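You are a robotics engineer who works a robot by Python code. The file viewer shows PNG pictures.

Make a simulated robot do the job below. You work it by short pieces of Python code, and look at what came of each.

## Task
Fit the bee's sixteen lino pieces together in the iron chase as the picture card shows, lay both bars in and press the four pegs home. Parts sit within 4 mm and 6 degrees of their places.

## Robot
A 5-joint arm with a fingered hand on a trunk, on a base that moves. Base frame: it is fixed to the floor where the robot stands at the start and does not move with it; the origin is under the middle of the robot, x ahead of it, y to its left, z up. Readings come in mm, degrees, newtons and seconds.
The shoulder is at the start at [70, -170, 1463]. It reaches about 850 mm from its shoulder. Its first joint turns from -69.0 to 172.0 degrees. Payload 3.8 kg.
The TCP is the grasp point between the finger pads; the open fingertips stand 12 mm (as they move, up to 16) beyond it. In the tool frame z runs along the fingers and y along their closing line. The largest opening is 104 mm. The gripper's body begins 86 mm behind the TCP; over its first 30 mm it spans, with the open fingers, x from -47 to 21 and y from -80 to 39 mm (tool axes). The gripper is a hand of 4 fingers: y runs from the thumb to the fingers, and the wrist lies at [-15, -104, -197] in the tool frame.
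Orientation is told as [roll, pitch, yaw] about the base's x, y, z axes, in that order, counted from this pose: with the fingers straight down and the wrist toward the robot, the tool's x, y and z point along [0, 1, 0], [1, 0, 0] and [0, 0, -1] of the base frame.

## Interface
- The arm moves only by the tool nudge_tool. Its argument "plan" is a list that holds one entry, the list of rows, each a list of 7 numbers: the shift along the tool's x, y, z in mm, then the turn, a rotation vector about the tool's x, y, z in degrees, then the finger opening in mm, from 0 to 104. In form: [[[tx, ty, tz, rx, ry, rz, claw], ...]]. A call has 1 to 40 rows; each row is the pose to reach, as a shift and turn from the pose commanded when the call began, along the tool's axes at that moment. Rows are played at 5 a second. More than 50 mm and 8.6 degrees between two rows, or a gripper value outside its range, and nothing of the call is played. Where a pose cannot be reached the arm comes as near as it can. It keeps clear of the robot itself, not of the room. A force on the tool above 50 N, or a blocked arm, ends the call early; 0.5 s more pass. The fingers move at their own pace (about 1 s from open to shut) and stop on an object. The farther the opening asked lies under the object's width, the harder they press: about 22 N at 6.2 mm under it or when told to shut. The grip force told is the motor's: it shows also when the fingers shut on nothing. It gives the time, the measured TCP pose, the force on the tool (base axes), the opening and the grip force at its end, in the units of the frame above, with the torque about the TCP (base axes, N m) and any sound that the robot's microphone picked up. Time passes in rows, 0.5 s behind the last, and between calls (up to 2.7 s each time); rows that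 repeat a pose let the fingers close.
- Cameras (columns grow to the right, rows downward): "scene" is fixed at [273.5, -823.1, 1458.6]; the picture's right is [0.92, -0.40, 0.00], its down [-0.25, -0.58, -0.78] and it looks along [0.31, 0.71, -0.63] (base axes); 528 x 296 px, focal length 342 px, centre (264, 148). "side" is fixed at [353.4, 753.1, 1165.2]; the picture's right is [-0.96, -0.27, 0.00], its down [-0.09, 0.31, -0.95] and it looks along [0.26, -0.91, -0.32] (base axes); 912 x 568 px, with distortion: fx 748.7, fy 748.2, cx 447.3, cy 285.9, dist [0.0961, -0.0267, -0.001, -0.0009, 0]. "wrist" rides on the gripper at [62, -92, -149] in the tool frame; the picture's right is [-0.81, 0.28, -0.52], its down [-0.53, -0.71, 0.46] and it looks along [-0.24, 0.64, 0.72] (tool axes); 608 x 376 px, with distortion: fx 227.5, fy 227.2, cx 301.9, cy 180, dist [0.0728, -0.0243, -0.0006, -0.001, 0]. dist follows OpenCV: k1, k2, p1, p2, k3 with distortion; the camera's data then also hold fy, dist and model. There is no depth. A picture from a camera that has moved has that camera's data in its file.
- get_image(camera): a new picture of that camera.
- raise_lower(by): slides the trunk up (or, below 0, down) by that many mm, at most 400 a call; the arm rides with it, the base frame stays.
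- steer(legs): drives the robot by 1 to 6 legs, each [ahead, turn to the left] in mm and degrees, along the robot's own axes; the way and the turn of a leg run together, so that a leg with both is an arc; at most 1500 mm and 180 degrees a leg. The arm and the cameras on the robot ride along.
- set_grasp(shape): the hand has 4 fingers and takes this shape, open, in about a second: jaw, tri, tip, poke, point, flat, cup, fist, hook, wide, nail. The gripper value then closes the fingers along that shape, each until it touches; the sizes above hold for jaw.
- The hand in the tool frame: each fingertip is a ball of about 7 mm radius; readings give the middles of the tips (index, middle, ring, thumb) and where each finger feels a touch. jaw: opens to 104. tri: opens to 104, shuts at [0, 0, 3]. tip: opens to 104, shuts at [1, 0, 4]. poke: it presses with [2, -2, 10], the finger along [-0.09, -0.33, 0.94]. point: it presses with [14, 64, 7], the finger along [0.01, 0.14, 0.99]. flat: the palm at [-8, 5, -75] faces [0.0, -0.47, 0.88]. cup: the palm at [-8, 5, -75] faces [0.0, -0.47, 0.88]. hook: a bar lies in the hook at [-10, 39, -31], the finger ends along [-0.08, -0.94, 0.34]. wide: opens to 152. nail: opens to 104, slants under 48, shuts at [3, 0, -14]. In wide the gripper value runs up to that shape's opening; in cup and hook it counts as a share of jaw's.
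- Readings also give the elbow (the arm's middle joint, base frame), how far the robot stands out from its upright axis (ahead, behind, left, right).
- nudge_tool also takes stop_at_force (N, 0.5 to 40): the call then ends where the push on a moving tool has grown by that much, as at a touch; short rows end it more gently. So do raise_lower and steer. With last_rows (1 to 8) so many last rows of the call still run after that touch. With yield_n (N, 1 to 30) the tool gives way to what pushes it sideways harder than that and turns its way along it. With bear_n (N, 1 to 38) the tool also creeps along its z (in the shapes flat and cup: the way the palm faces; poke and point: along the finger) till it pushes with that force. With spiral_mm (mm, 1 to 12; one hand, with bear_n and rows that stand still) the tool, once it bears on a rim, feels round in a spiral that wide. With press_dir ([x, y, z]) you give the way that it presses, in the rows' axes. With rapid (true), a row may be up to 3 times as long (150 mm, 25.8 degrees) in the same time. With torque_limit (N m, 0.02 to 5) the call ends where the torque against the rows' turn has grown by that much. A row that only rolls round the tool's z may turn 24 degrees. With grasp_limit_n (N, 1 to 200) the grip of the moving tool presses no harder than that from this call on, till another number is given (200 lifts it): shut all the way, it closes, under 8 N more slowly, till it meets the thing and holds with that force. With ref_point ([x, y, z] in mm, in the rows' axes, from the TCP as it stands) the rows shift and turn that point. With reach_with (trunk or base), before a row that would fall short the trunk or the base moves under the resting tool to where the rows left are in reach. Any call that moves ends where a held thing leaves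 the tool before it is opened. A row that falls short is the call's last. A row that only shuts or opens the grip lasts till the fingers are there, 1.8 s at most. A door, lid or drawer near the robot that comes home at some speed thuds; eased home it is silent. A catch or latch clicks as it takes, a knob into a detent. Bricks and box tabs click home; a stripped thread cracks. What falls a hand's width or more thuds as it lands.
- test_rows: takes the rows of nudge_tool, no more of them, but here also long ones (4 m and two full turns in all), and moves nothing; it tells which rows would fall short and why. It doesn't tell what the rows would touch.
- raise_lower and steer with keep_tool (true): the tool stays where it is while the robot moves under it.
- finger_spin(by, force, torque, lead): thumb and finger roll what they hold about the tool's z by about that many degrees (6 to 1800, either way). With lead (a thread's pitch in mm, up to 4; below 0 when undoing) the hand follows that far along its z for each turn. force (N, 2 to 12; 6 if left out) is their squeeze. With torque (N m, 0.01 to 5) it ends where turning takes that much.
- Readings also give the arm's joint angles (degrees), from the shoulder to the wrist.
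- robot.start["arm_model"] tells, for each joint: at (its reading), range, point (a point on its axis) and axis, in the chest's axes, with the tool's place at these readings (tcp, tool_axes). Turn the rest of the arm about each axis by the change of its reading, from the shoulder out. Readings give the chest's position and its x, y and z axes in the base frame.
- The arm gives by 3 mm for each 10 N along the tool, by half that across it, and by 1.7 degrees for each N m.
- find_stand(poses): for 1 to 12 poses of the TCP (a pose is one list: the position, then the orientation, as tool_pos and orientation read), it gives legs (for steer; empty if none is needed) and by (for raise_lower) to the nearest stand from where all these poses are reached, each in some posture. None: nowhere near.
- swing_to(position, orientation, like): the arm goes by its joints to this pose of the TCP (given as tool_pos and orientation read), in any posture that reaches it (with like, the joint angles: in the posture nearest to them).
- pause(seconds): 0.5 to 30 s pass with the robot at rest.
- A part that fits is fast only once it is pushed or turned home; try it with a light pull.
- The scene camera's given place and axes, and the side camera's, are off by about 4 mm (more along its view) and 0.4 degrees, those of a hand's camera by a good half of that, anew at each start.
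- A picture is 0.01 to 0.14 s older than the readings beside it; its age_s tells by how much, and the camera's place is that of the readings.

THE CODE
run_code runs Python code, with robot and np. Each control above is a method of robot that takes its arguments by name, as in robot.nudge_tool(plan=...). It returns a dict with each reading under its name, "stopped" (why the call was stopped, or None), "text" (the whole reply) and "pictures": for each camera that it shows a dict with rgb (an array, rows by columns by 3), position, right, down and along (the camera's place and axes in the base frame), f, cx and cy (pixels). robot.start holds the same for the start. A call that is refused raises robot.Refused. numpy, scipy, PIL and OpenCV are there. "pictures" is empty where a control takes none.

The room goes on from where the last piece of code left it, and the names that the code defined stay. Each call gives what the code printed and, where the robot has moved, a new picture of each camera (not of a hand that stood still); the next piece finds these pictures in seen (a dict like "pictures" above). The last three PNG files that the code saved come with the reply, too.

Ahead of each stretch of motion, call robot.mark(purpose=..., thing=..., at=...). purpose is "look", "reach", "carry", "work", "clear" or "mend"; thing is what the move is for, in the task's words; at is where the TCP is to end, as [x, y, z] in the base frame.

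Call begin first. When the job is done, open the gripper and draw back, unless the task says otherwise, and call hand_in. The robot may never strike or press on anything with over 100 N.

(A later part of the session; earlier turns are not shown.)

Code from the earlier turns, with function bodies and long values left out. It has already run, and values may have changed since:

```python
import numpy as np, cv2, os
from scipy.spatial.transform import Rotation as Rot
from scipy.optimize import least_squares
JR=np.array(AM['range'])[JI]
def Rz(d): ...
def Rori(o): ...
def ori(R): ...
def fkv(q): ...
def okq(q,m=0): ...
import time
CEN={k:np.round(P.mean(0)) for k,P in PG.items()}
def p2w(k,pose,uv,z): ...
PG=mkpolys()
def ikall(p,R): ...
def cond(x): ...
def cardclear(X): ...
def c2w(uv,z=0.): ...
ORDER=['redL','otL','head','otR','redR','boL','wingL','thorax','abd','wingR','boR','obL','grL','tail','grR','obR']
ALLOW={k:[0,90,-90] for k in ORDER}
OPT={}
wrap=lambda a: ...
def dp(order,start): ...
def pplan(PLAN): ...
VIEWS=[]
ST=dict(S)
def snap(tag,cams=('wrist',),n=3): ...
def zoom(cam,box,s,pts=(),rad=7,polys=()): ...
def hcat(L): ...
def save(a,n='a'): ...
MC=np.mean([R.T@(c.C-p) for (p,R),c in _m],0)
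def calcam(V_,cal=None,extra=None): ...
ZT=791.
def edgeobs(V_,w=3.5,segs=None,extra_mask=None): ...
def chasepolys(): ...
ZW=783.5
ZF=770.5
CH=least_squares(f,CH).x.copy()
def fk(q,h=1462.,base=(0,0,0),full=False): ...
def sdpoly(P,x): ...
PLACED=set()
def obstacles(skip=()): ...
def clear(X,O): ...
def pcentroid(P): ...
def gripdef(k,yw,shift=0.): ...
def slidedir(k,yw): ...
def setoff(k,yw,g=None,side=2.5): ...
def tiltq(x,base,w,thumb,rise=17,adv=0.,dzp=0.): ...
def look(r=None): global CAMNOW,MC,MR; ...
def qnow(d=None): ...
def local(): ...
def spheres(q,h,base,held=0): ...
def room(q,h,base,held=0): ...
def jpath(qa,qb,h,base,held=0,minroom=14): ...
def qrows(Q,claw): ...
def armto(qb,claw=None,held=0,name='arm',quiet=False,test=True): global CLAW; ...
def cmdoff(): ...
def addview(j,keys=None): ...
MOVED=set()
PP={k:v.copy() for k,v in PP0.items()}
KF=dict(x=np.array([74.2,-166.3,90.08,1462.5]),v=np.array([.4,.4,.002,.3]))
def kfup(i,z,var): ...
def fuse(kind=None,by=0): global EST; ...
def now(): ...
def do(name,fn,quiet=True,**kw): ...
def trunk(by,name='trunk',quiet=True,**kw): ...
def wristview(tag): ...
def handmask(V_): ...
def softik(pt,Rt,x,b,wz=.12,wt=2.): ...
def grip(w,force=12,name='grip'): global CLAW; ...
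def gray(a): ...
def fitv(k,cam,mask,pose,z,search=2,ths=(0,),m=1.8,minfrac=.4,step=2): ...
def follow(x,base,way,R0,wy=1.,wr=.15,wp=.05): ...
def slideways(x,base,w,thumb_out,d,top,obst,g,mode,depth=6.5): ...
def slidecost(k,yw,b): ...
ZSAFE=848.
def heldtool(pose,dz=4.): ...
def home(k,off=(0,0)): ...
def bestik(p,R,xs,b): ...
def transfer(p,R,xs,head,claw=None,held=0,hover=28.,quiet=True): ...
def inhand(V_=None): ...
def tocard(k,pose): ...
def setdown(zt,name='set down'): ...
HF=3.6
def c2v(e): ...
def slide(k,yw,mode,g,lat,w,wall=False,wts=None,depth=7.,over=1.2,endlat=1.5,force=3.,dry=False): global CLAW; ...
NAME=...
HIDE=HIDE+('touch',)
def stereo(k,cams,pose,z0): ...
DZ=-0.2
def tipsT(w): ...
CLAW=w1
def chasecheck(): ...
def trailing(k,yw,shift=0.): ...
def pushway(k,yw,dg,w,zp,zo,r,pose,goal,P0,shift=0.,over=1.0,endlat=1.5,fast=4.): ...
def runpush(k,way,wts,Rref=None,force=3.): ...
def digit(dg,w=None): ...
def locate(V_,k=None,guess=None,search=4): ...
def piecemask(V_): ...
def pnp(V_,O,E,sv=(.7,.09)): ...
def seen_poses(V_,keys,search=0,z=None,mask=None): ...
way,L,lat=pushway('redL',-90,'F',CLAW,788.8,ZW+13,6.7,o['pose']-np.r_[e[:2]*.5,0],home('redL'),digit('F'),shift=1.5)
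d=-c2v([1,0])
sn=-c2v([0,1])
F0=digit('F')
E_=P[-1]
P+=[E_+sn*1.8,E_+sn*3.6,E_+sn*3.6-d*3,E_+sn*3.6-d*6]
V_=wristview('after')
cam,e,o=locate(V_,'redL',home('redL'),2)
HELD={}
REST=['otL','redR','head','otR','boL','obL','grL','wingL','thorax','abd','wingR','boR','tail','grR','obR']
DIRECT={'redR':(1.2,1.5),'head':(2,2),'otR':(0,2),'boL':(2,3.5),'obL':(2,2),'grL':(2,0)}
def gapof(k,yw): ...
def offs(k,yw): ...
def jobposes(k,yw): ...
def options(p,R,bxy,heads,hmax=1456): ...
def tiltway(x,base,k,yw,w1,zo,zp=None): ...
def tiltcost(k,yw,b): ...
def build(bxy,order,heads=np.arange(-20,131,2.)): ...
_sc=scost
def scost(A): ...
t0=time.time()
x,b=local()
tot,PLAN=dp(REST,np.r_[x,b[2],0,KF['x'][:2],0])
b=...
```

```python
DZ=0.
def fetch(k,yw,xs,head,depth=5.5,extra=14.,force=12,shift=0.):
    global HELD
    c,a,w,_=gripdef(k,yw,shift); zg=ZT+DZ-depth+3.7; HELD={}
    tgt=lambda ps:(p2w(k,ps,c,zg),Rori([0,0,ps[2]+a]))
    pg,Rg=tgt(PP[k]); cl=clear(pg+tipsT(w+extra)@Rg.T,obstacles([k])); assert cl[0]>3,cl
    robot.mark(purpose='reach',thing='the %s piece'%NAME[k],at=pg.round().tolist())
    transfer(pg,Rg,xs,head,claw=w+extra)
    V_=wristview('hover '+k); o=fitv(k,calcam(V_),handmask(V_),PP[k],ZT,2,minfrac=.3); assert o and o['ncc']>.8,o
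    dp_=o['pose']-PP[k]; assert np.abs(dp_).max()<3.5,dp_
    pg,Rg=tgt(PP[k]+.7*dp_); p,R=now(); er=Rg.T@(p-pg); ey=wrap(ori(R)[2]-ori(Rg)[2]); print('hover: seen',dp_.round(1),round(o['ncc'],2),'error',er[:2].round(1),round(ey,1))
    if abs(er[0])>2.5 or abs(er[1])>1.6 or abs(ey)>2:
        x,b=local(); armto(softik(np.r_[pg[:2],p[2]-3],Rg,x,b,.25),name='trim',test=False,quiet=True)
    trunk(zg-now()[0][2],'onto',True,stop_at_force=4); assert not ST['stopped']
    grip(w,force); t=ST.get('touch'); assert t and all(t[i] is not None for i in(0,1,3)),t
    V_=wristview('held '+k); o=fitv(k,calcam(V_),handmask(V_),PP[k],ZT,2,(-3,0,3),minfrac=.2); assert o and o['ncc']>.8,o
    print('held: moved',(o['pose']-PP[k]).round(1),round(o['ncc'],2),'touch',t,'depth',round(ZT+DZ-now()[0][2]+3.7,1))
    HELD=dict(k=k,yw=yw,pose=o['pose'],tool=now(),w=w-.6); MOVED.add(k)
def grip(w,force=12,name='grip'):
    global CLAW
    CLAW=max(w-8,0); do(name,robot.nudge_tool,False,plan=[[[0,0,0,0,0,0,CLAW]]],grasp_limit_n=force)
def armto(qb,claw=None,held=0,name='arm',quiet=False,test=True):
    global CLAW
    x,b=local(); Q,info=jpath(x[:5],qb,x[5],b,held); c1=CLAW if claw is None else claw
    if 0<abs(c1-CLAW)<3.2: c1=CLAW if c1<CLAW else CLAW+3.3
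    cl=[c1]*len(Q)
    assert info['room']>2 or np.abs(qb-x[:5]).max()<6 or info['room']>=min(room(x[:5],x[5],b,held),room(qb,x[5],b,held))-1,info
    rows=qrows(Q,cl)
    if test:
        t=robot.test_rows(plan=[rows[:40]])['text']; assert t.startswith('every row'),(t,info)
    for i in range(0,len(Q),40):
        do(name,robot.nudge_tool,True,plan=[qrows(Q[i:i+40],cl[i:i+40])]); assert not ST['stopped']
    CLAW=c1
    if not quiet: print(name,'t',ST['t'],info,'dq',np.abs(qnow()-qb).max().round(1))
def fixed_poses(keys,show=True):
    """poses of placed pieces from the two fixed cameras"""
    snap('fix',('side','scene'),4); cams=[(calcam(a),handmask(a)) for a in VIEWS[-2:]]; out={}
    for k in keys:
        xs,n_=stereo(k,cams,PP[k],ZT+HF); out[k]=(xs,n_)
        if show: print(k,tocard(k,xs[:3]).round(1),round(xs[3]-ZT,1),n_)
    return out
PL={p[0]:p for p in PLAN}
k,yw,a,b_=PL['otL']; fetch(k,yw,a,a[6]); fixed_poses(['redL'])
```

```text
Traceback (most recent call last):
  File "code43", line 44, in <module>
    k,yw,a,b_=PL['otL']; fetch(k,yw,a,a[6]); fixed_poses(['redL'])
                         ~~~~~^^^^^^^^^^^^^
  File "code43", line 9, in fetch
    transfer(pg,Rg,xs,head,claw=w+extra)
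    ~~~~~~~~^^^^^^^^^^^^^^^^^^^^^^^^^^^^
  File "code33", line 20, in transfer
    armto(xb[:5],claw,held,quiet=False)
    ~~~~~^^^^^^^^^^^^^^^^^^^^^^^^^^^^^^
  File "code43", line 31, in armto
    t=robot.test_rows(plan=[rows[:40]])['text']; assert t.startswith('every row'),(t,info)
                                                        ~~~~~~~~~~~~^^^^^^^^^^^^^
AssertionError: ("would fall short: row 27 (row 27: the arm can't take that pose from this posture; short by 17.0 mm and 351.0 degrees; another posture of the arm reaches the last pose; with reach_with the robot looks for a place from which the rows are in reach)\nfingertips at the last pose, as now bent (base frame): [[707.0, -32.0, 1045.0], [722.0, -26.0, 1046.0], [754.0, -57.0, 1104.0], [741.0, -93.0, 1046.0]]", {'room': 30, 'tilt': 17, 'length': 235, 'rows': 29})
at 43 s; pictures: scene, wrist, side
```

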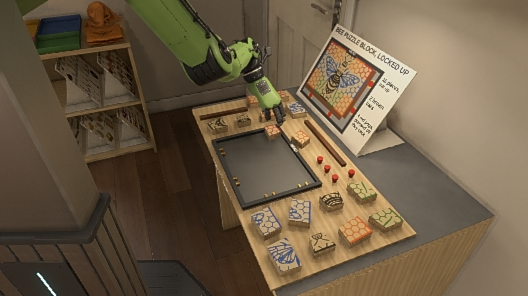

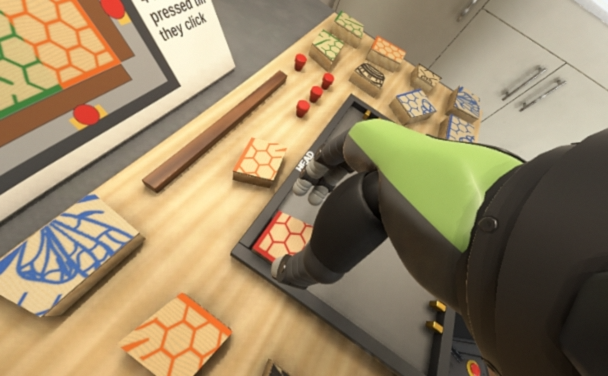

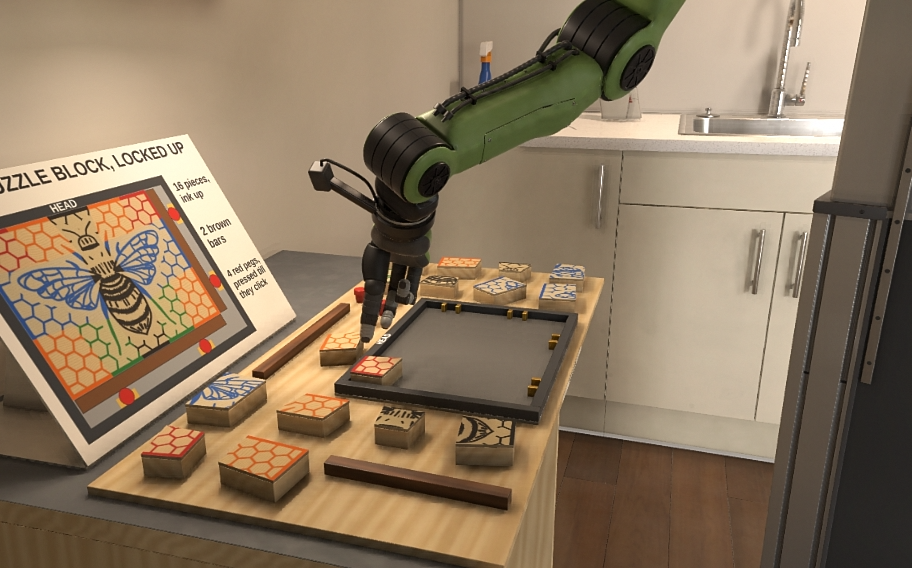

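```python
def rows_for(poses,p0,R0,claw):
    out=[]; last=np.zeros(3)
    for i,(p,R) in enumerate(poses):
        c=claw[i] if hasattr(claw,'__len__') else claw; rv=Rot.from_matrix(R0.T@R).as_rotvec(degrees=True); n=np.linalg.norm(rv)
        if n>90 and np.linalg.norm(rv*(1-360/n)-last)<np.linalg.norm(rv-last): rv=rv*(1-360/n)
        last=rv; out.append([*map(float,R0.T@(p-p0)),*map(float,rv),float(c)])
    return out
def fitrows(Q):
    """resample a joint path until no row steps too far"""
    for it in range(8):
        r=np.array([[0]*7]+qrows(Q,0)); d=np.diff(r,axis=0)
        if np.linalg.norm(d[:,:3],axis=1).max()<49 and np.linalg.norm(d[:,3:6],axis=1).max()<8.5: break
        A=np.vstack([qnow(),Q]); n=len(Q)+max(1,len(Q)//10); s=np.arange(1,n+1)/n*len(Q); Q=np.array([np.interp(s,np.arange(len(A)),A[:,j]) for j in range(5)]).T
    return Q
def armto(qb,claw=None,held=0,name='arm',quiet=False,test=True):
    global CLAW
    x,b=local(); Q,info=jpath(x[:5],qb,x[5],b,held); c1=CLAW if claw is None else claw; Q=fitrows(Q)
    if 0<abs(c1-CLAW)<3.2: c1=CLAW if c1<CLAW else CLAW+3.3
    assert info['room']>2 or np.abs(qb-x[:5]).max()<6 or info['room']>=min(room(x[:5],x[5],b,held),room(qb,x[5],b,held))-1,info
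    if test:
        t=robot.test_rows(plan=[qrows(Q,c1)[:40]])['text']; assert t.startswith('every row'),(t,info)
    for i in range(0,len(Q),40):
        do(name,robot.nudge_tool,True,plan=[qrows(Q[i:i+40],c1)]); assert not ST['stopped']
    CLAW=c1
    if not quiet: print(name,'t',ST['t'],info,len(Q),'dq',np.abs(qnow()-qb).max().round(1))
F=fixed_poses(['redL'])
k,yw,a,b_=PL['otL']; fetch(k,yw,a,a[6]); F=fixed_poses(['redL'])
```

```text
redL [-1.1  2.5 -0.2] 4.2 [0.97, 0.9]
arm t 49.7 {'room': 30, 'tilt': 17, 'length': 235, 'rows': 29} 29 dq 0.3
hover: seen [ 0.2 -1.4 -0.2] 0.94 error [0.  1.1] 0.3
grip t 56.4 p [727.6 -61.2 790.7] o [  0.1   0.2 112.3] F [0.1, 0.6, -0.2] w 45.5 10.0 res [-0.3 -1.  -0.3]  {'mean force': [0.02, -0.05, 0.24]}
held: moved [-0.1 -0.6 -1.3] 0.99 touch [[7.9, 25.8, 3.8], [-9.2, 25.8, 4.2], None, [-0.1, -25.6, 2.3]] depth 5.7
redL [-1.1  2.5 -0.3] 4.2 [0.97, 0.88]
at 56 s; pictures: scene, wrist, side
```

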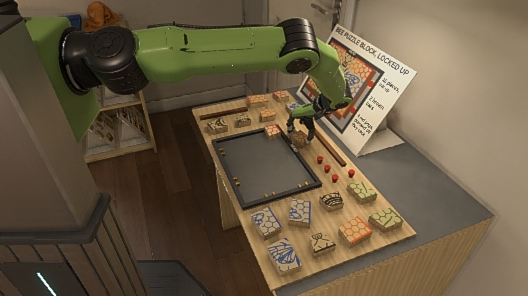

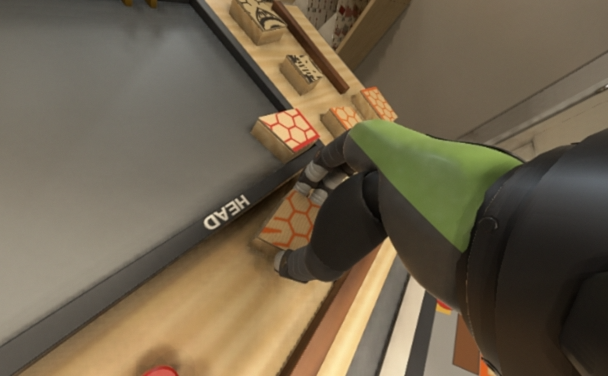

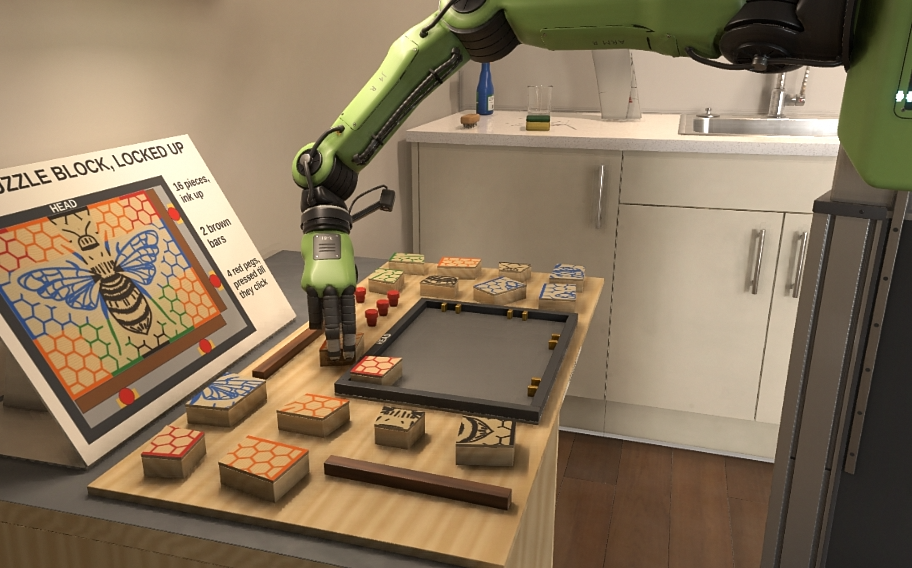

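```python
HF=4.0; PP['redL']=F['redL'][0][:3]
def carry(xs,head,off,raised=0.,tol=.8):
    k=HELD['k']; goal=home(k,off); pl,Rl=heldtool(goal,HF+raised)
    robot.mark(purpose='carry',thing='the %s piece'%NAME[k],at=pl.round().tolist())
    transfer(pl,Rl,xs,head,held=1,hover=28-raised)
    for it in range(2):
        V_=wristview('over '+k); o=inhand(V_); assert o and o['ncc']>.8,o
        d=o['pose']-HELD['pose']; assert np.abs(d).max()<3,d
        HELD['pose']=HELD['pose']+d*(1 if np.abs(d).max()>1 else .6); pl,Rl=heldtool(goal,HF+raised)
        cam,e,_=locate(V_); p,R=now(); dR=Rot.from_rotvec(e[3:],degrees=True).as_matrix(); ec=e[:3]+(dR-np.eye(3))@(-R@MC); HELD['ec']=ec
        er=p+ec-pl; ey=wrap(ori(R)[2]-ori(Rl)[2]); print('over place: slip',d.round(1),'view says',ec.round(1),'error (u,v)',(-(Rz(CH[2]).T@er)[[1,0]]).round(1),round(ey,1))
        if it or (np.abs(er[:2]).max()<tol and abs(ey)<.9): break
        x,b=local(); armto(softik(np.r_[pl[:2]-ec[:2],p[2]-1],Rl,x,b,.4),name='trim',test=False,quiet=True,held=1)
    HELD['z']=pl[2]
def lower(extra=0.):
    trunk(HELD['z']+extra-now()[0][2]-.6*HELD['ec'][2],'set down',False,stop_at_force=2.5)
def pressrows(vec,n=3):
    x,b=local(); p0,R0=fk(x[:5],x[5],b); C=(p0+tipsT(40)@R0.T); C=(C[:2].mean(0)+C[2])/2
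    Q,err,rv=follow(x,b,[('C',C+c2v(vec)*s,40,None) for s in np.arange(1,n+1)/n],R0,4,1.5,1.5); assert err<.7,(err,rv)
    return Q,x,b
def letgo(vec,tilt=False,open_=4.5,zp=None):
    global CLAW
    k,yw,w=HELD['k'],HELD['yw'],HELD['w']; w1=w+open_; Q,x,b=pressrows(vec); Q=np.vstack([Q,Q[-1:],Q[-1:]]); cl=[CLAW]*(len(Q)-1)+[w1]
    if tilt:
        way,dg,R0=tiltway(np.r_[Q[-1],x[5]],b,k,yw,w1,ZT+HF+12.5,zp); Q2,err,rv=follow(np.r_[Q[-1],x[5]],b,way,R0,.4 if dg=='T' else 1,.15,.05); assert err<.8,err
        A=np.vstack([Q[-1],Q2]); n=max(4,int(np.ceil(np.linalg.norm(np.diff(np.vstack([[0,0,0],rv]),axis=0),axis=1).max()/7.5))*4); s=np.arange(1,n+1)/n*4
        Q2=np.array([np.interp(s,np.arange(5),A[:,j]) for j in range(5)]).T; Q=np.vstack([Q,Q2]); cl+=[w1]*len(Q2); HELD['R0']=R0; print('tilt',rv[-1].round())
    rows=qrows(Q,cl); t=robot.test_rows(plan=[rows])['text']; assert t.startswith('every row'),t
    do('release',robot.nudge_tool,False,plan=[rows]); CLAW=w1; PLACED.add(k); assert not ST['stopped']
def snuggoal(k,yw):
    """home pose, moved along the slide until it meets what lies there"""
    e,n=slidedir(k,yw); best=-1.0; P=PG[k]; i=0 if yw==0 else 3
    for a in PLACED-{k}:
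        if sum(np.linalg.norm(PG[a]-v,axis=1).min()<.5 or abs(sdpoly(PG[a],v))<.5 for v in(P[i],P[(i+1)%4],(P[i]+P[(i+1)%4])/2))>=2:
            t=P[(i+1)%4]-P[i]; m=np.array([-t[1],t[0]])/np.linalg.norm(t); best=max(best if best!=-1.0 else -9,tocard(a,PP[a])[:2]@m/(e@m)-.6)
    return best
def pushin(guess,bias=1.2,over=3.5,zp=None,shift=0.):
    k,yw=HELD['k'],HELD['yw']; V_=wristview('released '+k); PP[k]=home(k,guess); cam,e,o=locate(V_,k,PP[k],2); assert o and o['ncc']>.8,o
    PP[k]=o['pose']; cur=tocard(k,o['pose']); ed,n=slidedir(k,yw); s=snuggoal(k,yw); goal=home(k,ed*s+n*(cur[:2]@n-bias)); dg='T' if yw!=-90 else 'F'; ec=np.r_[.7*e[:2],0]
    way,L,lat=pushway(k,yw,dg,CLAW,zp or ZT+HF-7,ZT+HF+12.5,7.7 if dg=='T' else 6.7,o['pose']-ec,goal-ec,digit(dg),shift,over,.6,4.5); print('lies at',cur.round(1),'to go',round(L,1),'stop at',round(s,1))
    robot.mark(purpose='work',thing='slide the %s piece home'%NAME[k],at=(now()[0]+way[-5][1]-digit(dg)).round().tolist())
    runpush(k,way,(.4 if dg=='T' else 1,.15,.05),HELD['R0'],2.5)
    V_=wristview('pushed '+k); cam,e,o=locate(V_,k,goal,2)
    if o and o['ncc']>.8: PP[k]=o['pose']; print(k,'now at',tocard(k,o['pose']).round(1),round(o['ncc'],2))
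    else: PP[k]=goal; print('not seen well')
    return cam
k,yw,a,b_=PL['otL']; carry(b_,b_[6],(27,2.0)); lower(.2); letgo((0,-3.2),True)
```

```text
arm t 60.2 {'room': 17, 'tilt': 0, 'length': 105, 'rows': 6} 6 dq 0.1
over place: slip [ 0.5 -0.5  0.4] view says [-0.3 -0.4  1.1] error (u,v) [-0.2  0.7] 0.3
set down t 63.9 p [654.2 -73.  794.1] o [  0.1   0.  100.1] F [0.3, 0.2, -0.2] w 46.0 9.0 res [ 0.7 -0.2 -0.7] STOP the force on the tool changed by as much as was asked; the commanded pose is now the measured one 
tilt [-16.   1.  -0.]
release t 66.7 p [656.5 -73.4 803.4] o [ -0.  -15.8 100.1] F [0.4, 0.5, 0.0] w 55.7 0.0 res [ 0.  -0.6  0.5]
at 67 s; pictures: scene, wrist, side
```

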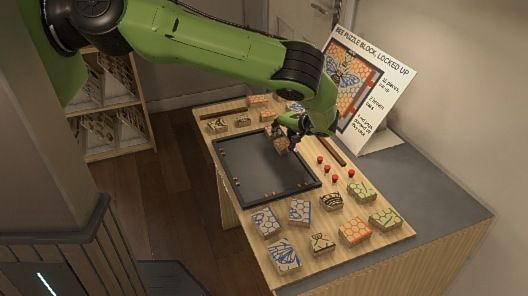

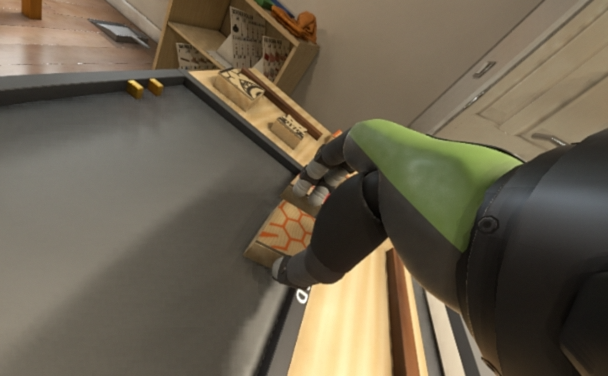

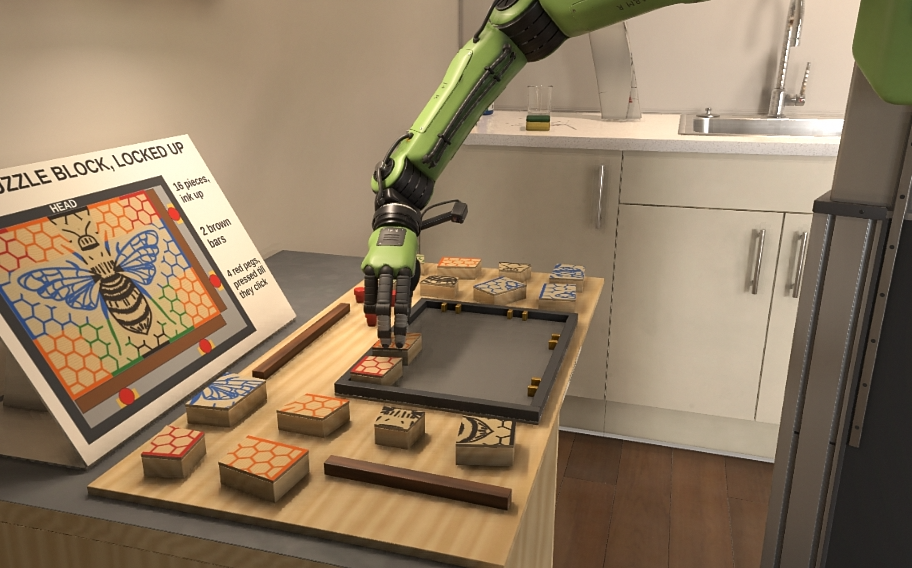

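```python
cam=pushin((27,0))
F=fixed_poses(['redL','otL'])
```

```text
lies at [26.3 -0.5  0.2] to go 28.5 stop at -2.2
push t 71.4 p [655.4 -49.  802.9] o [ -3.5 -16.7 100.4] F [0.2, 0.3, -0.3] w 54.9 0.0 res [ 0.5 -0.5 -0.1]  
   rows 15 turns [17.  4.  0.]
otL now at [-1.1  1.6 -0.1] 0.92
redL [-0.7  2.6 -0. ] 4.0 [0.92]
otL [-2.1  1.3  0.4] 4.0 [0.8]
at 71 s; pictures: scene, wrist, side
```

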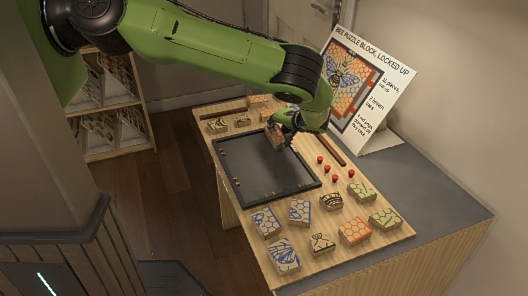

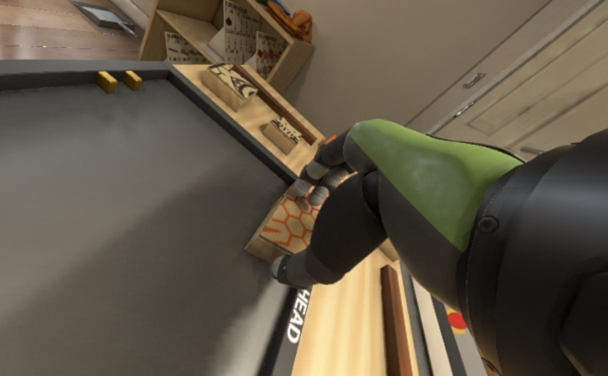

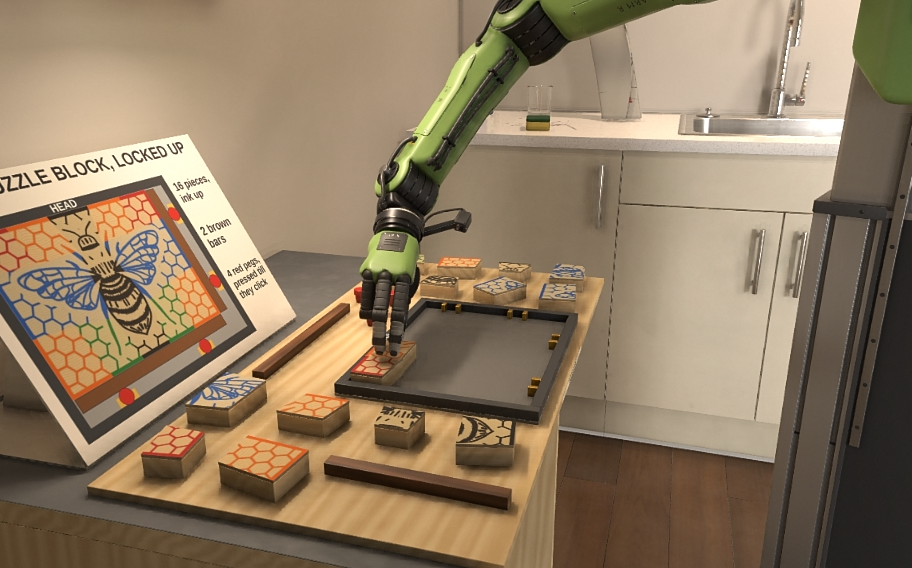

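```python
k,yw,a,b_=PL['redR']; fetch(k,yw,a,a[6])
F=fixed_poses(['redL','otL'])
for k in F: PP[k]=F[k][0][:3]
```

```text
arm t 76.8 {'room': 25, 'tilt': 17, 'length': 286, 'rows': 10} 10 dq 0.2
hover: seen [0.4 0.2 0.2] 0.94 error [-0. -1.] 0.0
grip t 83.5 p [781.7 209.3 790.1] o [-0.2  0.  96.4] F [0.2, 0.3, -0.1] w 44.1 11.0 res [0.4 0.5 0.9]  {'mean force': [0.1, 0.29, -0.08]}
held: moved [ 0.7 -1.3  1.5] 0.96 touch [[8.0, 24.2, 4.5], [-9.2, 24.7, 3.4], None, [-0.9, -25.4, 3.1]] depth 6.4
redL [-1.   2.6 -0.2] 4.1 [0.97, 0.89]
otL [-1.7  1.6  0. ] 4.1 [0.96, 0.91]
at 84 s; pictures: scene, wrist, side
```

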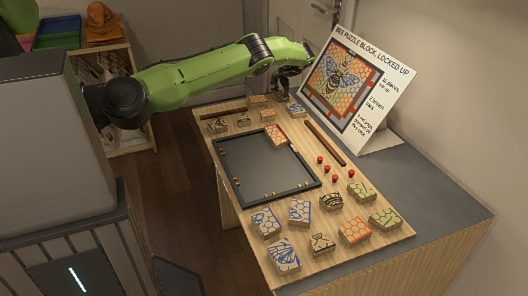

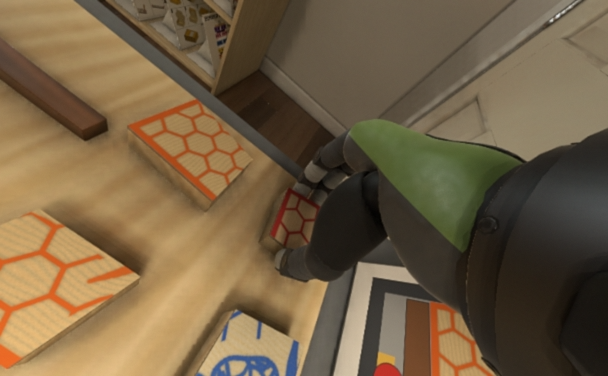

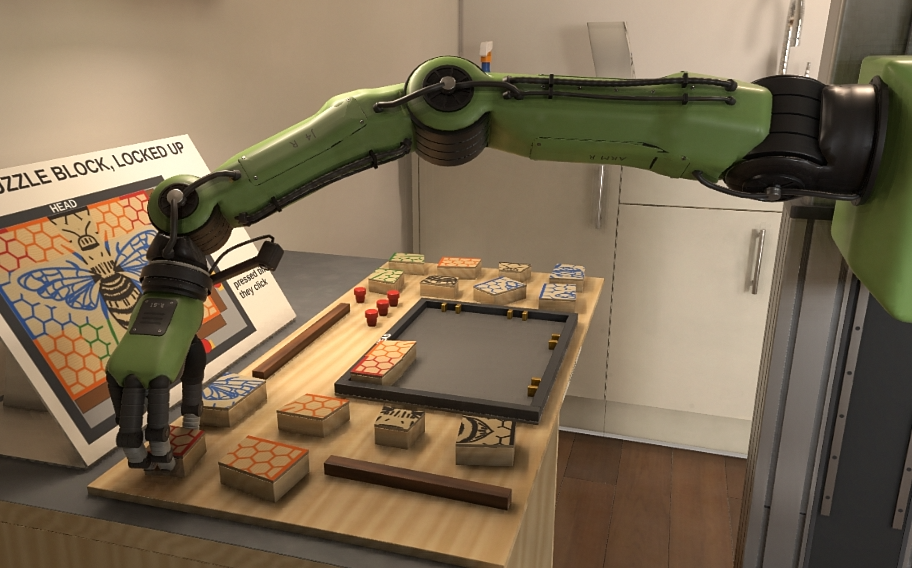

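```python
k,yw,a,b_=PL['redR']; carry(b_,b_[6],(0.5,1.6)); lower(.2); letgo((0,-3.0))
def check(k,guess=(0,0)):
    V_=wristview('placed '+k); PP[k]=home(k,guess); cam,e,o=locate(V_,k,PP[k],2)
    if o and o['ncc']>.8: PP[k]=o['pose']; print(k,'now at',tocard(k,o['pose']).round(1),round(o['ncc'],2))
    else: print(k,'not seen well')
    return cam
cam=check(k)
```

```text
turn t 92.3 p [ 811.6  145.8 1182.8] o [-0.2  0.  91.5] F [0.5, 0.4, -0.7] w 44.0 8.6 res [-0.9  0.5 -0.1] STOP stopped in leg 1: the robot was blocked (the scanner: something stands in an arm's way); the commanded pose is now the measured one {'stops so far': 1, 'stopped in leg 1': "the robot was blocked (the scanner: something stands in an arm's way); the commanded pose is now the measured one"}
Traceback (most recent call last):
  File "code48", line 2, in <module>
    k,yw,a,b_=PL['redR']; carry(b_,b_[6],(0.5,1.6)); lower(.2); letgo((0,-3.0))
                          ~~~~~^^^^^^^^^^^^^^^^^^^^
  File "code45", line 6, in carry
    transfer(pl,Rl,xs,head,held=1,hover=28-raised)
    ~~~~~~~~^^^^^^^^^^^^^^^^^^^^^^^^^^^^^^^^^^^^^^
  File "code33", line 19, in transfer
    x,b=local(); xb=bestik(p,R,xb,b)
                    ~~~~~~^^^^^^^^^^
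  File "code33", line 10, in bestik
    assert e<.3 and okq(x[:5],2) and x[5]<1460,(x,e)
           ^^^^^^^^^^^^^^^^^^^^^^^^^^^^^^^^^^^
AssertionError: (array([170.  ,  54.9 ,   2.  , 115.  , 172.  , 751.96]), np.float64(373.54317929155053))
at 92 s; pictures: scene, wrist, side
```

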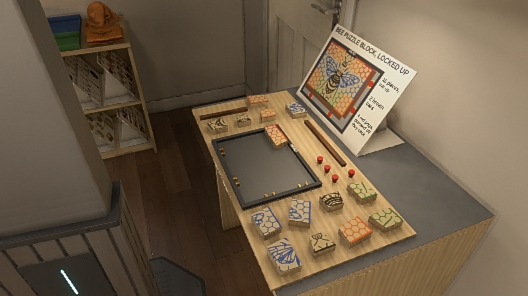

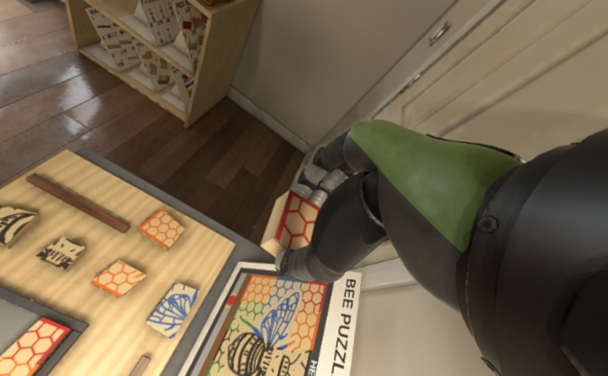

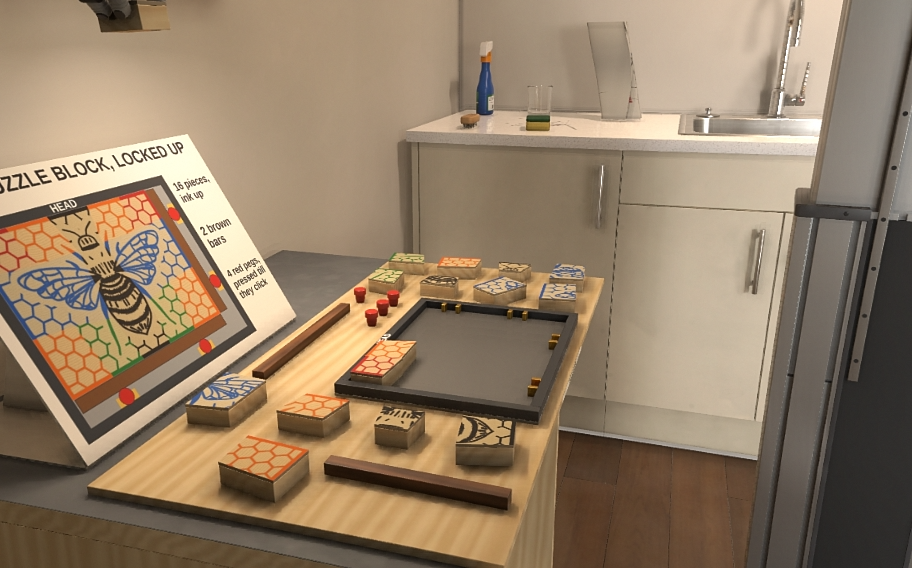

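```python
def room(q,h,base,held=0):
    X,r=spheres(q,h,base,held); over=(X[:,0]>400-r)&(X[:,1]>-650-r)&(X[:,1]<320+r)
    top=np.maximum(XTOP-X[:,0],ZTOP-X[:,2])-r
    return min(np.min(np.where(over,X[:,2]-r-797,200)),np.min(cardclear(X)-r),top.min())
XTOP=890.; ZTOP=1170.
x,b=local(); print(x,b,spheres(x[:5],x[5],b)[0].round(),room(x[:5],x[5],b,1))
pl,Rl=heldtool(home('redR',(.5,1.6)),HF); xb=bestik(pl,Rl,b_,np.r_[b[:2],52.]); Q,info=jpath(x[:5],xb[:5],x[5],b,1); Q=fitrows(Q); print(info)
for q in Q[::3]:
    X,r=spheres(q,x[5],b,1); p,R=fk(q,x[5],b); print(p.round(),ori(R).round(),'max x high',np.max(np.where(X[:,2]+r>1170,X[:,0]+r,0)).round(),'cam',(p+R@MC).round())
print(robot.test_rows(plan=[qrows(Q,CLAW)])['text'][:60])
```

```text
[ -52.    104.4    41.7    53.7    97.3  1447.02] [  73.72 -165.15   82.59] [[ 812.  146. 1180.]
 [ 811.  186. 1180.]
 [ 813.  106. 1180.]
 [ 823.  161. 1253.]
 [ 828.   96. 1313.]
 [ 752.   52. 1332.]
 [ 829.   42. 1380.]
 [ 708.  -17. 1428.]
 [ 588.  -76. 1476.]] 1.2094307141510399
{'room': 1, 'tilt': 17, 'length': 430, 'rows': 25}
[ 812.  143. 1168.] [-1. -1. 90.] max x high 884.0 cam [ 749.   48. 1314.]
[ 802.  135. 1082.] [ -4. -10.  77.] max x high 854.0 cam [ 706.   39. 1208.]
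[ 775.  136. 1021.] [ -3. -16.  57.] max x high 787.0 cam [ 648.   66. 1137.]
[750. 135. 986.] [  2. -16.  35.] max x high 696.0 cam [ 611.  106. 1105.]
[725. 131. 956.] [  7. -12.  14.] max x high 655.0 cam [ 595.  144. 1088.]
[698. 124. 925.] [ 9. -6. -6.] max x high 582.0 cam [ 594.  175. 1071.]
[664. 118. 894.] [  7.  -0. -26.] max x high 560.0 cam [ 599.  197. 1049.]
[623. 111. 864.] [  3.   2. -47.] max x high 492.0 cam [ 603.  211. 1019.]
[589. 103. 847.] [ -0.   0. -62.] max x high 475.0 cam [601. 214. 996.]
every row is in reach
fingertips at the last pose, as now be
at 92 s; pictures: scene, wrist, side
```

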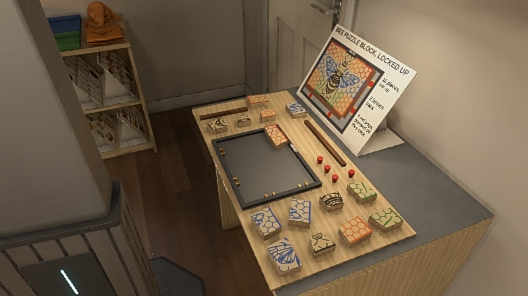

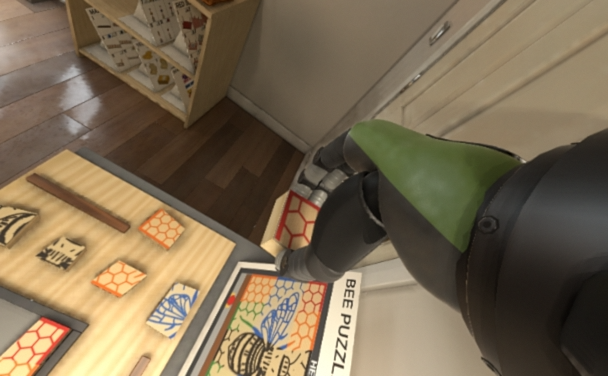

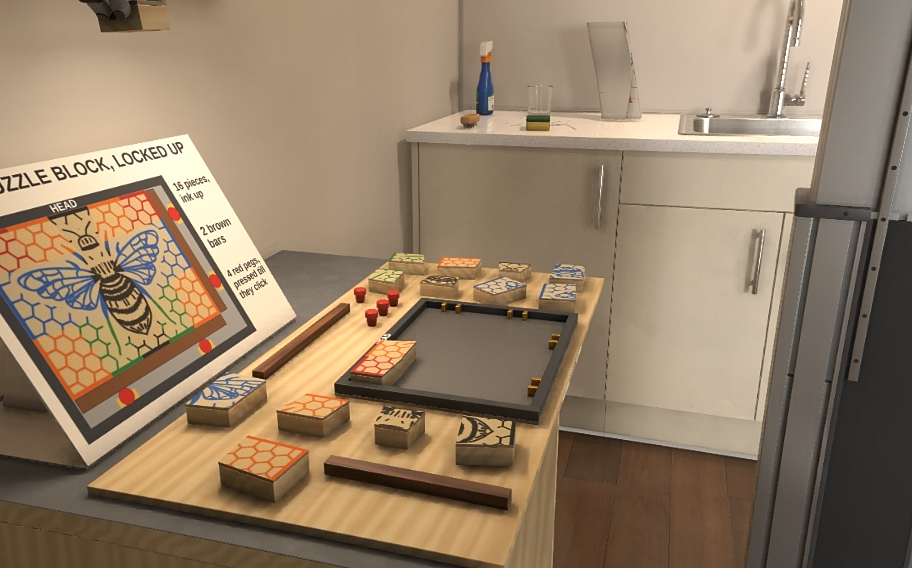

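```python
robot.mark(purpose='carry',thing='the right red piece',at=pl.round().tolist())
do('arm',robot.nudge_tool,False,plan=[qrows(Q[:9],CLAW)]); V1=wristview('mid swing')
do('arm',robot.nudge_tool,False,plan=[qrows(Q[9:],CLAW)])
save(zoom(V1['cam'],(0,0,608,376),2))
```

```text
arm t 94.6 p [758.4 135.4 996.3] o [ -0.1 -16.6  42.5] F [-0.2, 0.3, -0.4] w 44.3 8.9 res [-0.7  0.1  0.3]  {'stops so far': 1}
arm t 98.2 p [588.7 103.5 847.6] o [ -0.2   0.  -61.8] F [-0.5, -0.1, -0.4] w 44.3 9.2 res [ 0.1 -0.9 -0.5]  {'stops so far': 1}
at 98 s; pictures: scene, wrist, side, a.png
```

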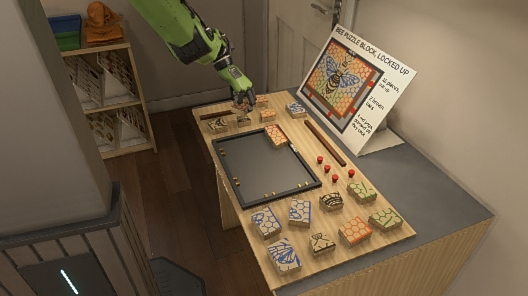

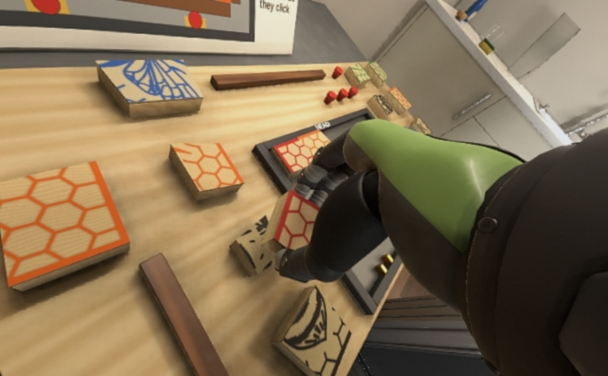

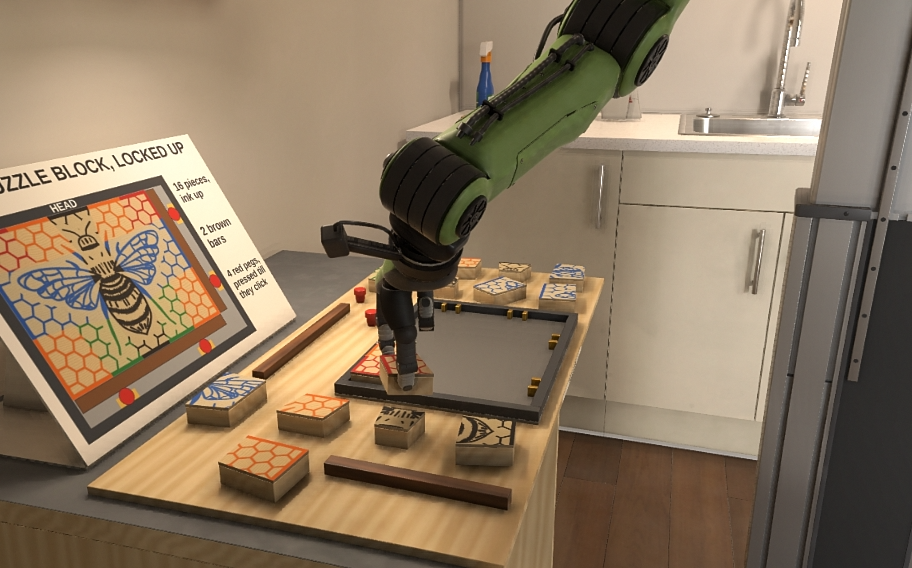

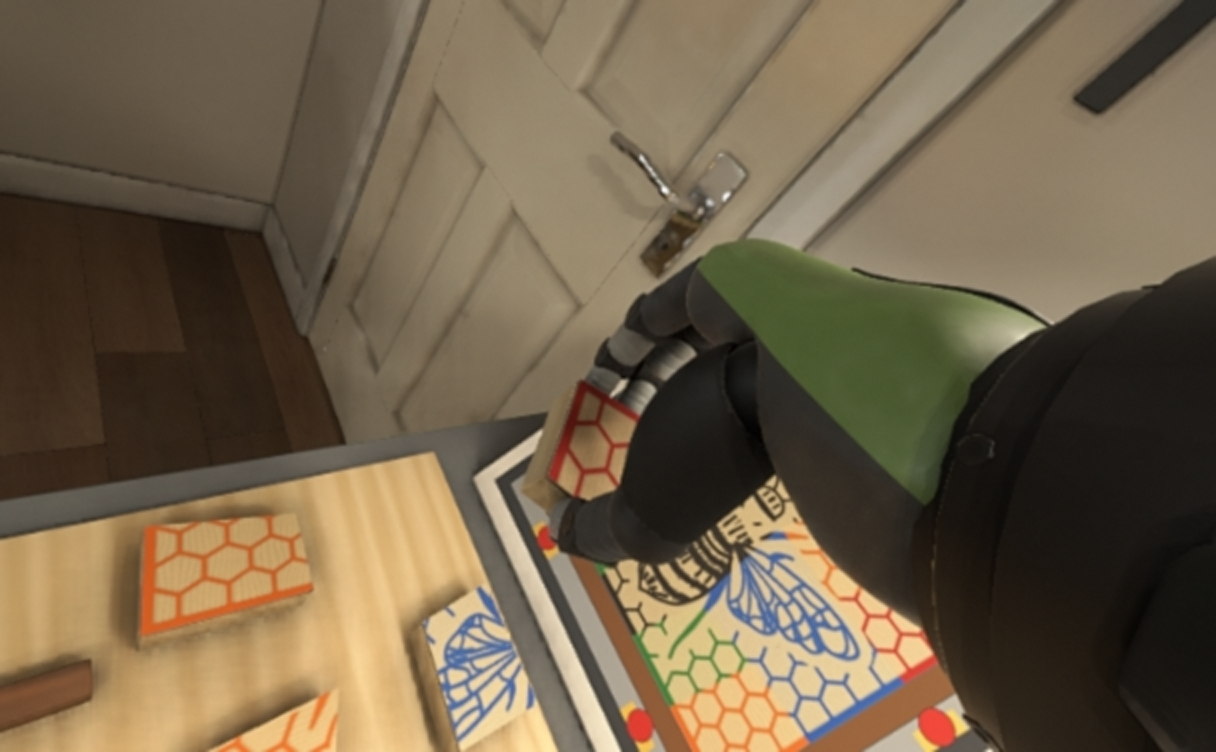

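```python
HIDE=HIDE+('stops so far','mean force')
c=calcam(V1); v_=c.ray(np.array([545.,52])); print('bracket foot if the wall is at x=1190:',c.C+v_*(1190-c.C[0])/v_[0])
def toproom(q,h,base):
    X,r=spheres(q,h,base); return (np.maximum(XTOP-X[:,0],ZTOP-X[:,2])-r).min()
def transfer(p,R,xs,head,claw=None,held=0,hover=28.,quiet=True,order=None):
    x,b=local(); bh=np.r_[b[:2],head]; xb=bestik(p,R,xs,bh); z=now()[0][2]
    hT=min(max(x[5]+ZSAFE-z,xb[5]+ZSAFE-p[2],x[5]),1486.)
    def sweep(q):
        A=np.linspace(b[2],head,9); return min(min(room(q,hT,np.r_[b[:2],a],held) for a in A)-5,min(toproom(q,hT,np.r_[b[:2],a]) for a in A)-70)
    turn=abs(head-b[2])>.9; order=order or ('base' if not turn or sweep(x[:5])>0 else 'arm')
    assert not turn or sweep(x[:5] if order=='base' else xb[:5])>0,('sweep',sweep(x[:5]),sweep(xb[:5]))
    assert toproom(x[:5],hT,b)>10,toproom(x[:5],hT,b)
    if hT-x[5]>3: trunk(hT-x[5],'up',quiet)
    if held: assert ST['finger_force']>3 and ST['gripper_width']>8,ST
    if order=='arm': armto(xb[:5],claw,held)
    if turn: do('turn',robot.steer,quiet,legs=[[0,float(head-b[2])]]); assert not ST['stopped']
    x,b=local(); xb=bestik(p,R,xb,b)
    if np.linalg.norm(now()[0][:2]-p[:2])>1.2 or np.abs(xb[:5]-x[:5]).max()>4: armto(xb[:5],claw,held)
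    if hover is not None and now()[0][2]-p[2]-hover>4: trunk(p[2]+hover-now()[0][2],'down',quiet)
do('turn',robot.steer,False,legs=[[0,float(52-local()[1][2])]])
k,yw,a,b_=PL['redR']; carry(b_,b_[6],(0.5,1.6)); lower(.2); letgo((0,-3.0))
def check(k,guess=(0,0)):
    V_=wristview('placed '+k); PP[k]=home(k,guess); cam,e,o=locate(V_,k,PP[k],2)
    if o and o['ncc']>.8: PP[k]=o['pose']; print(k,'now at',tocard(k,o['pose']).round(1),round(o['ncc'],2))
    else: print(k,'not seen well')
    return cam
cam=check(k)
```

```text
bracket foot if the wall is at x=1190: [1190.    193.51 1278.21]
turn t 100.7 p [ 653.2 -198.7  846.8] o [ -0.3   0.1 -92.7] F [-0.3, -0.3, -0.5] w 43.7 7.7 res [-0.3 -0.4  0.3]  
arm t 101.5 {'room': 17, 'tilt': 0, 'length': 6, 'rows': 2} 2 dq 0.2
over place: slip [ 2.8 -0.4  2. ] view says [-0.5  1.1  0.7] error (u,v) [-1.6  2.3] 1.8
over place: slip [0.1 0.  0.1] view says [0.1 0.9 0.9] error (u,v) [-0.1  0.1] 0.2
set down t 105.7 p [ 656.9 -199.1  794.1] o [ -0.1  -0.3 -94.2] F [0.7, 0.2, 0.6] w 44.2 8.8 res [-1.  -1.6  0.5]  
release t 107.7 p [ 660.5 -199.6  792.9] o [ -0.   -0.1 -94.3] F [0.1, -0.9, 0.0] w 52.8 0.1 res [ 0.1 -1.5  0.2]  
redR now at [-0.1  2.9  0.8] 0.89
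at 108 s; pictures: scene, wrist, side
```

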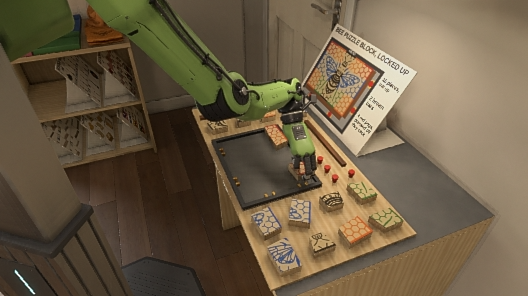

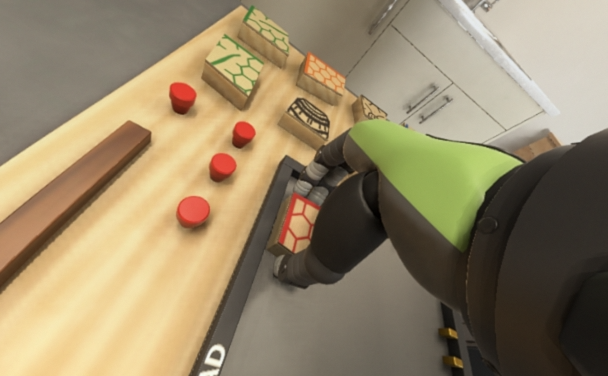

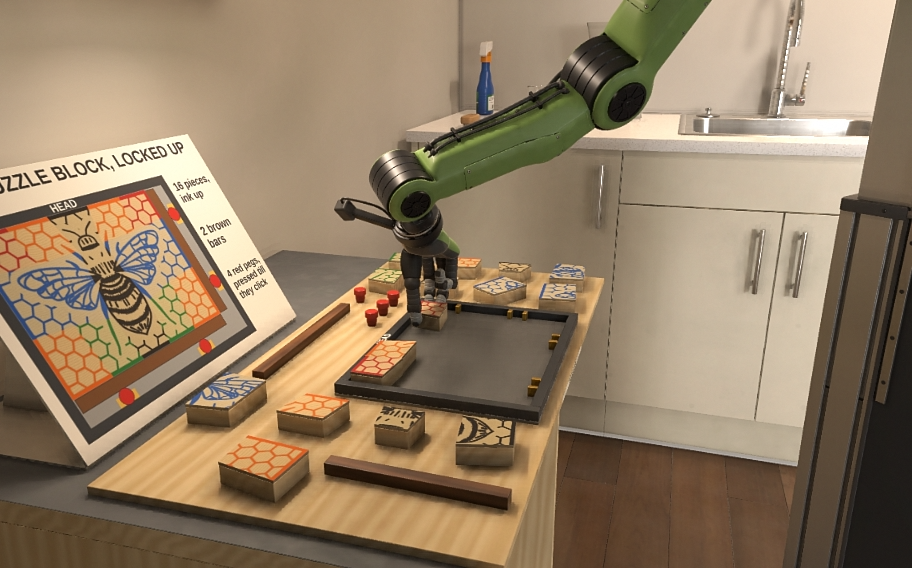

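```python
k,yw,a,b_=PL['head']; fetch(k,yw,a,a[6],depth=5.)
F=fixed_poses(['redL','otL','redR'])
for k in F: PP[k]=F[k][0][:3]
L=[]
for V_ in VIEWS:
    if V_['name']=='wrist' and V_['tag'] in('held redR','over redR','placed redR'): L.append(zoom(V_['cam'],(240,160,350,300),3))
save(hcat(L))
```

```text
arm t 112.3 {'room': 36, 'tilt': 0, 'length': 52, 'rows': 7} 7 dq 0.2
hover: seen [ 0.4 -2.5  0.4] 0.97 error [-0.1 -2.3] -0.4
grip t 117.5 p [ 581.4 -437.1  791.4] o [ -0.1   0.2 -90.2] F [1.8, -0.1, -0.1] w 37.7 8.2 res [0.1 0.3 0.7]  
held: moved [ 0.6 -1.3  0.3] 0.96 touch [[9.3, 22.4, 4.2], [-8.9, 22.0, 3.6], None, [0.1, -22.4, 3.2]] depth 5.1
redL [-0.9  2.6 -0.2] 4.1 [0.97, 0.94]
otL [-1.5  1.5 -0. ] 4.0 [0.96]
redR [0.2 2.8 0.8] 4.0 [0.94]
at 118 s; pictures: scene, wrist, side, a.png
```

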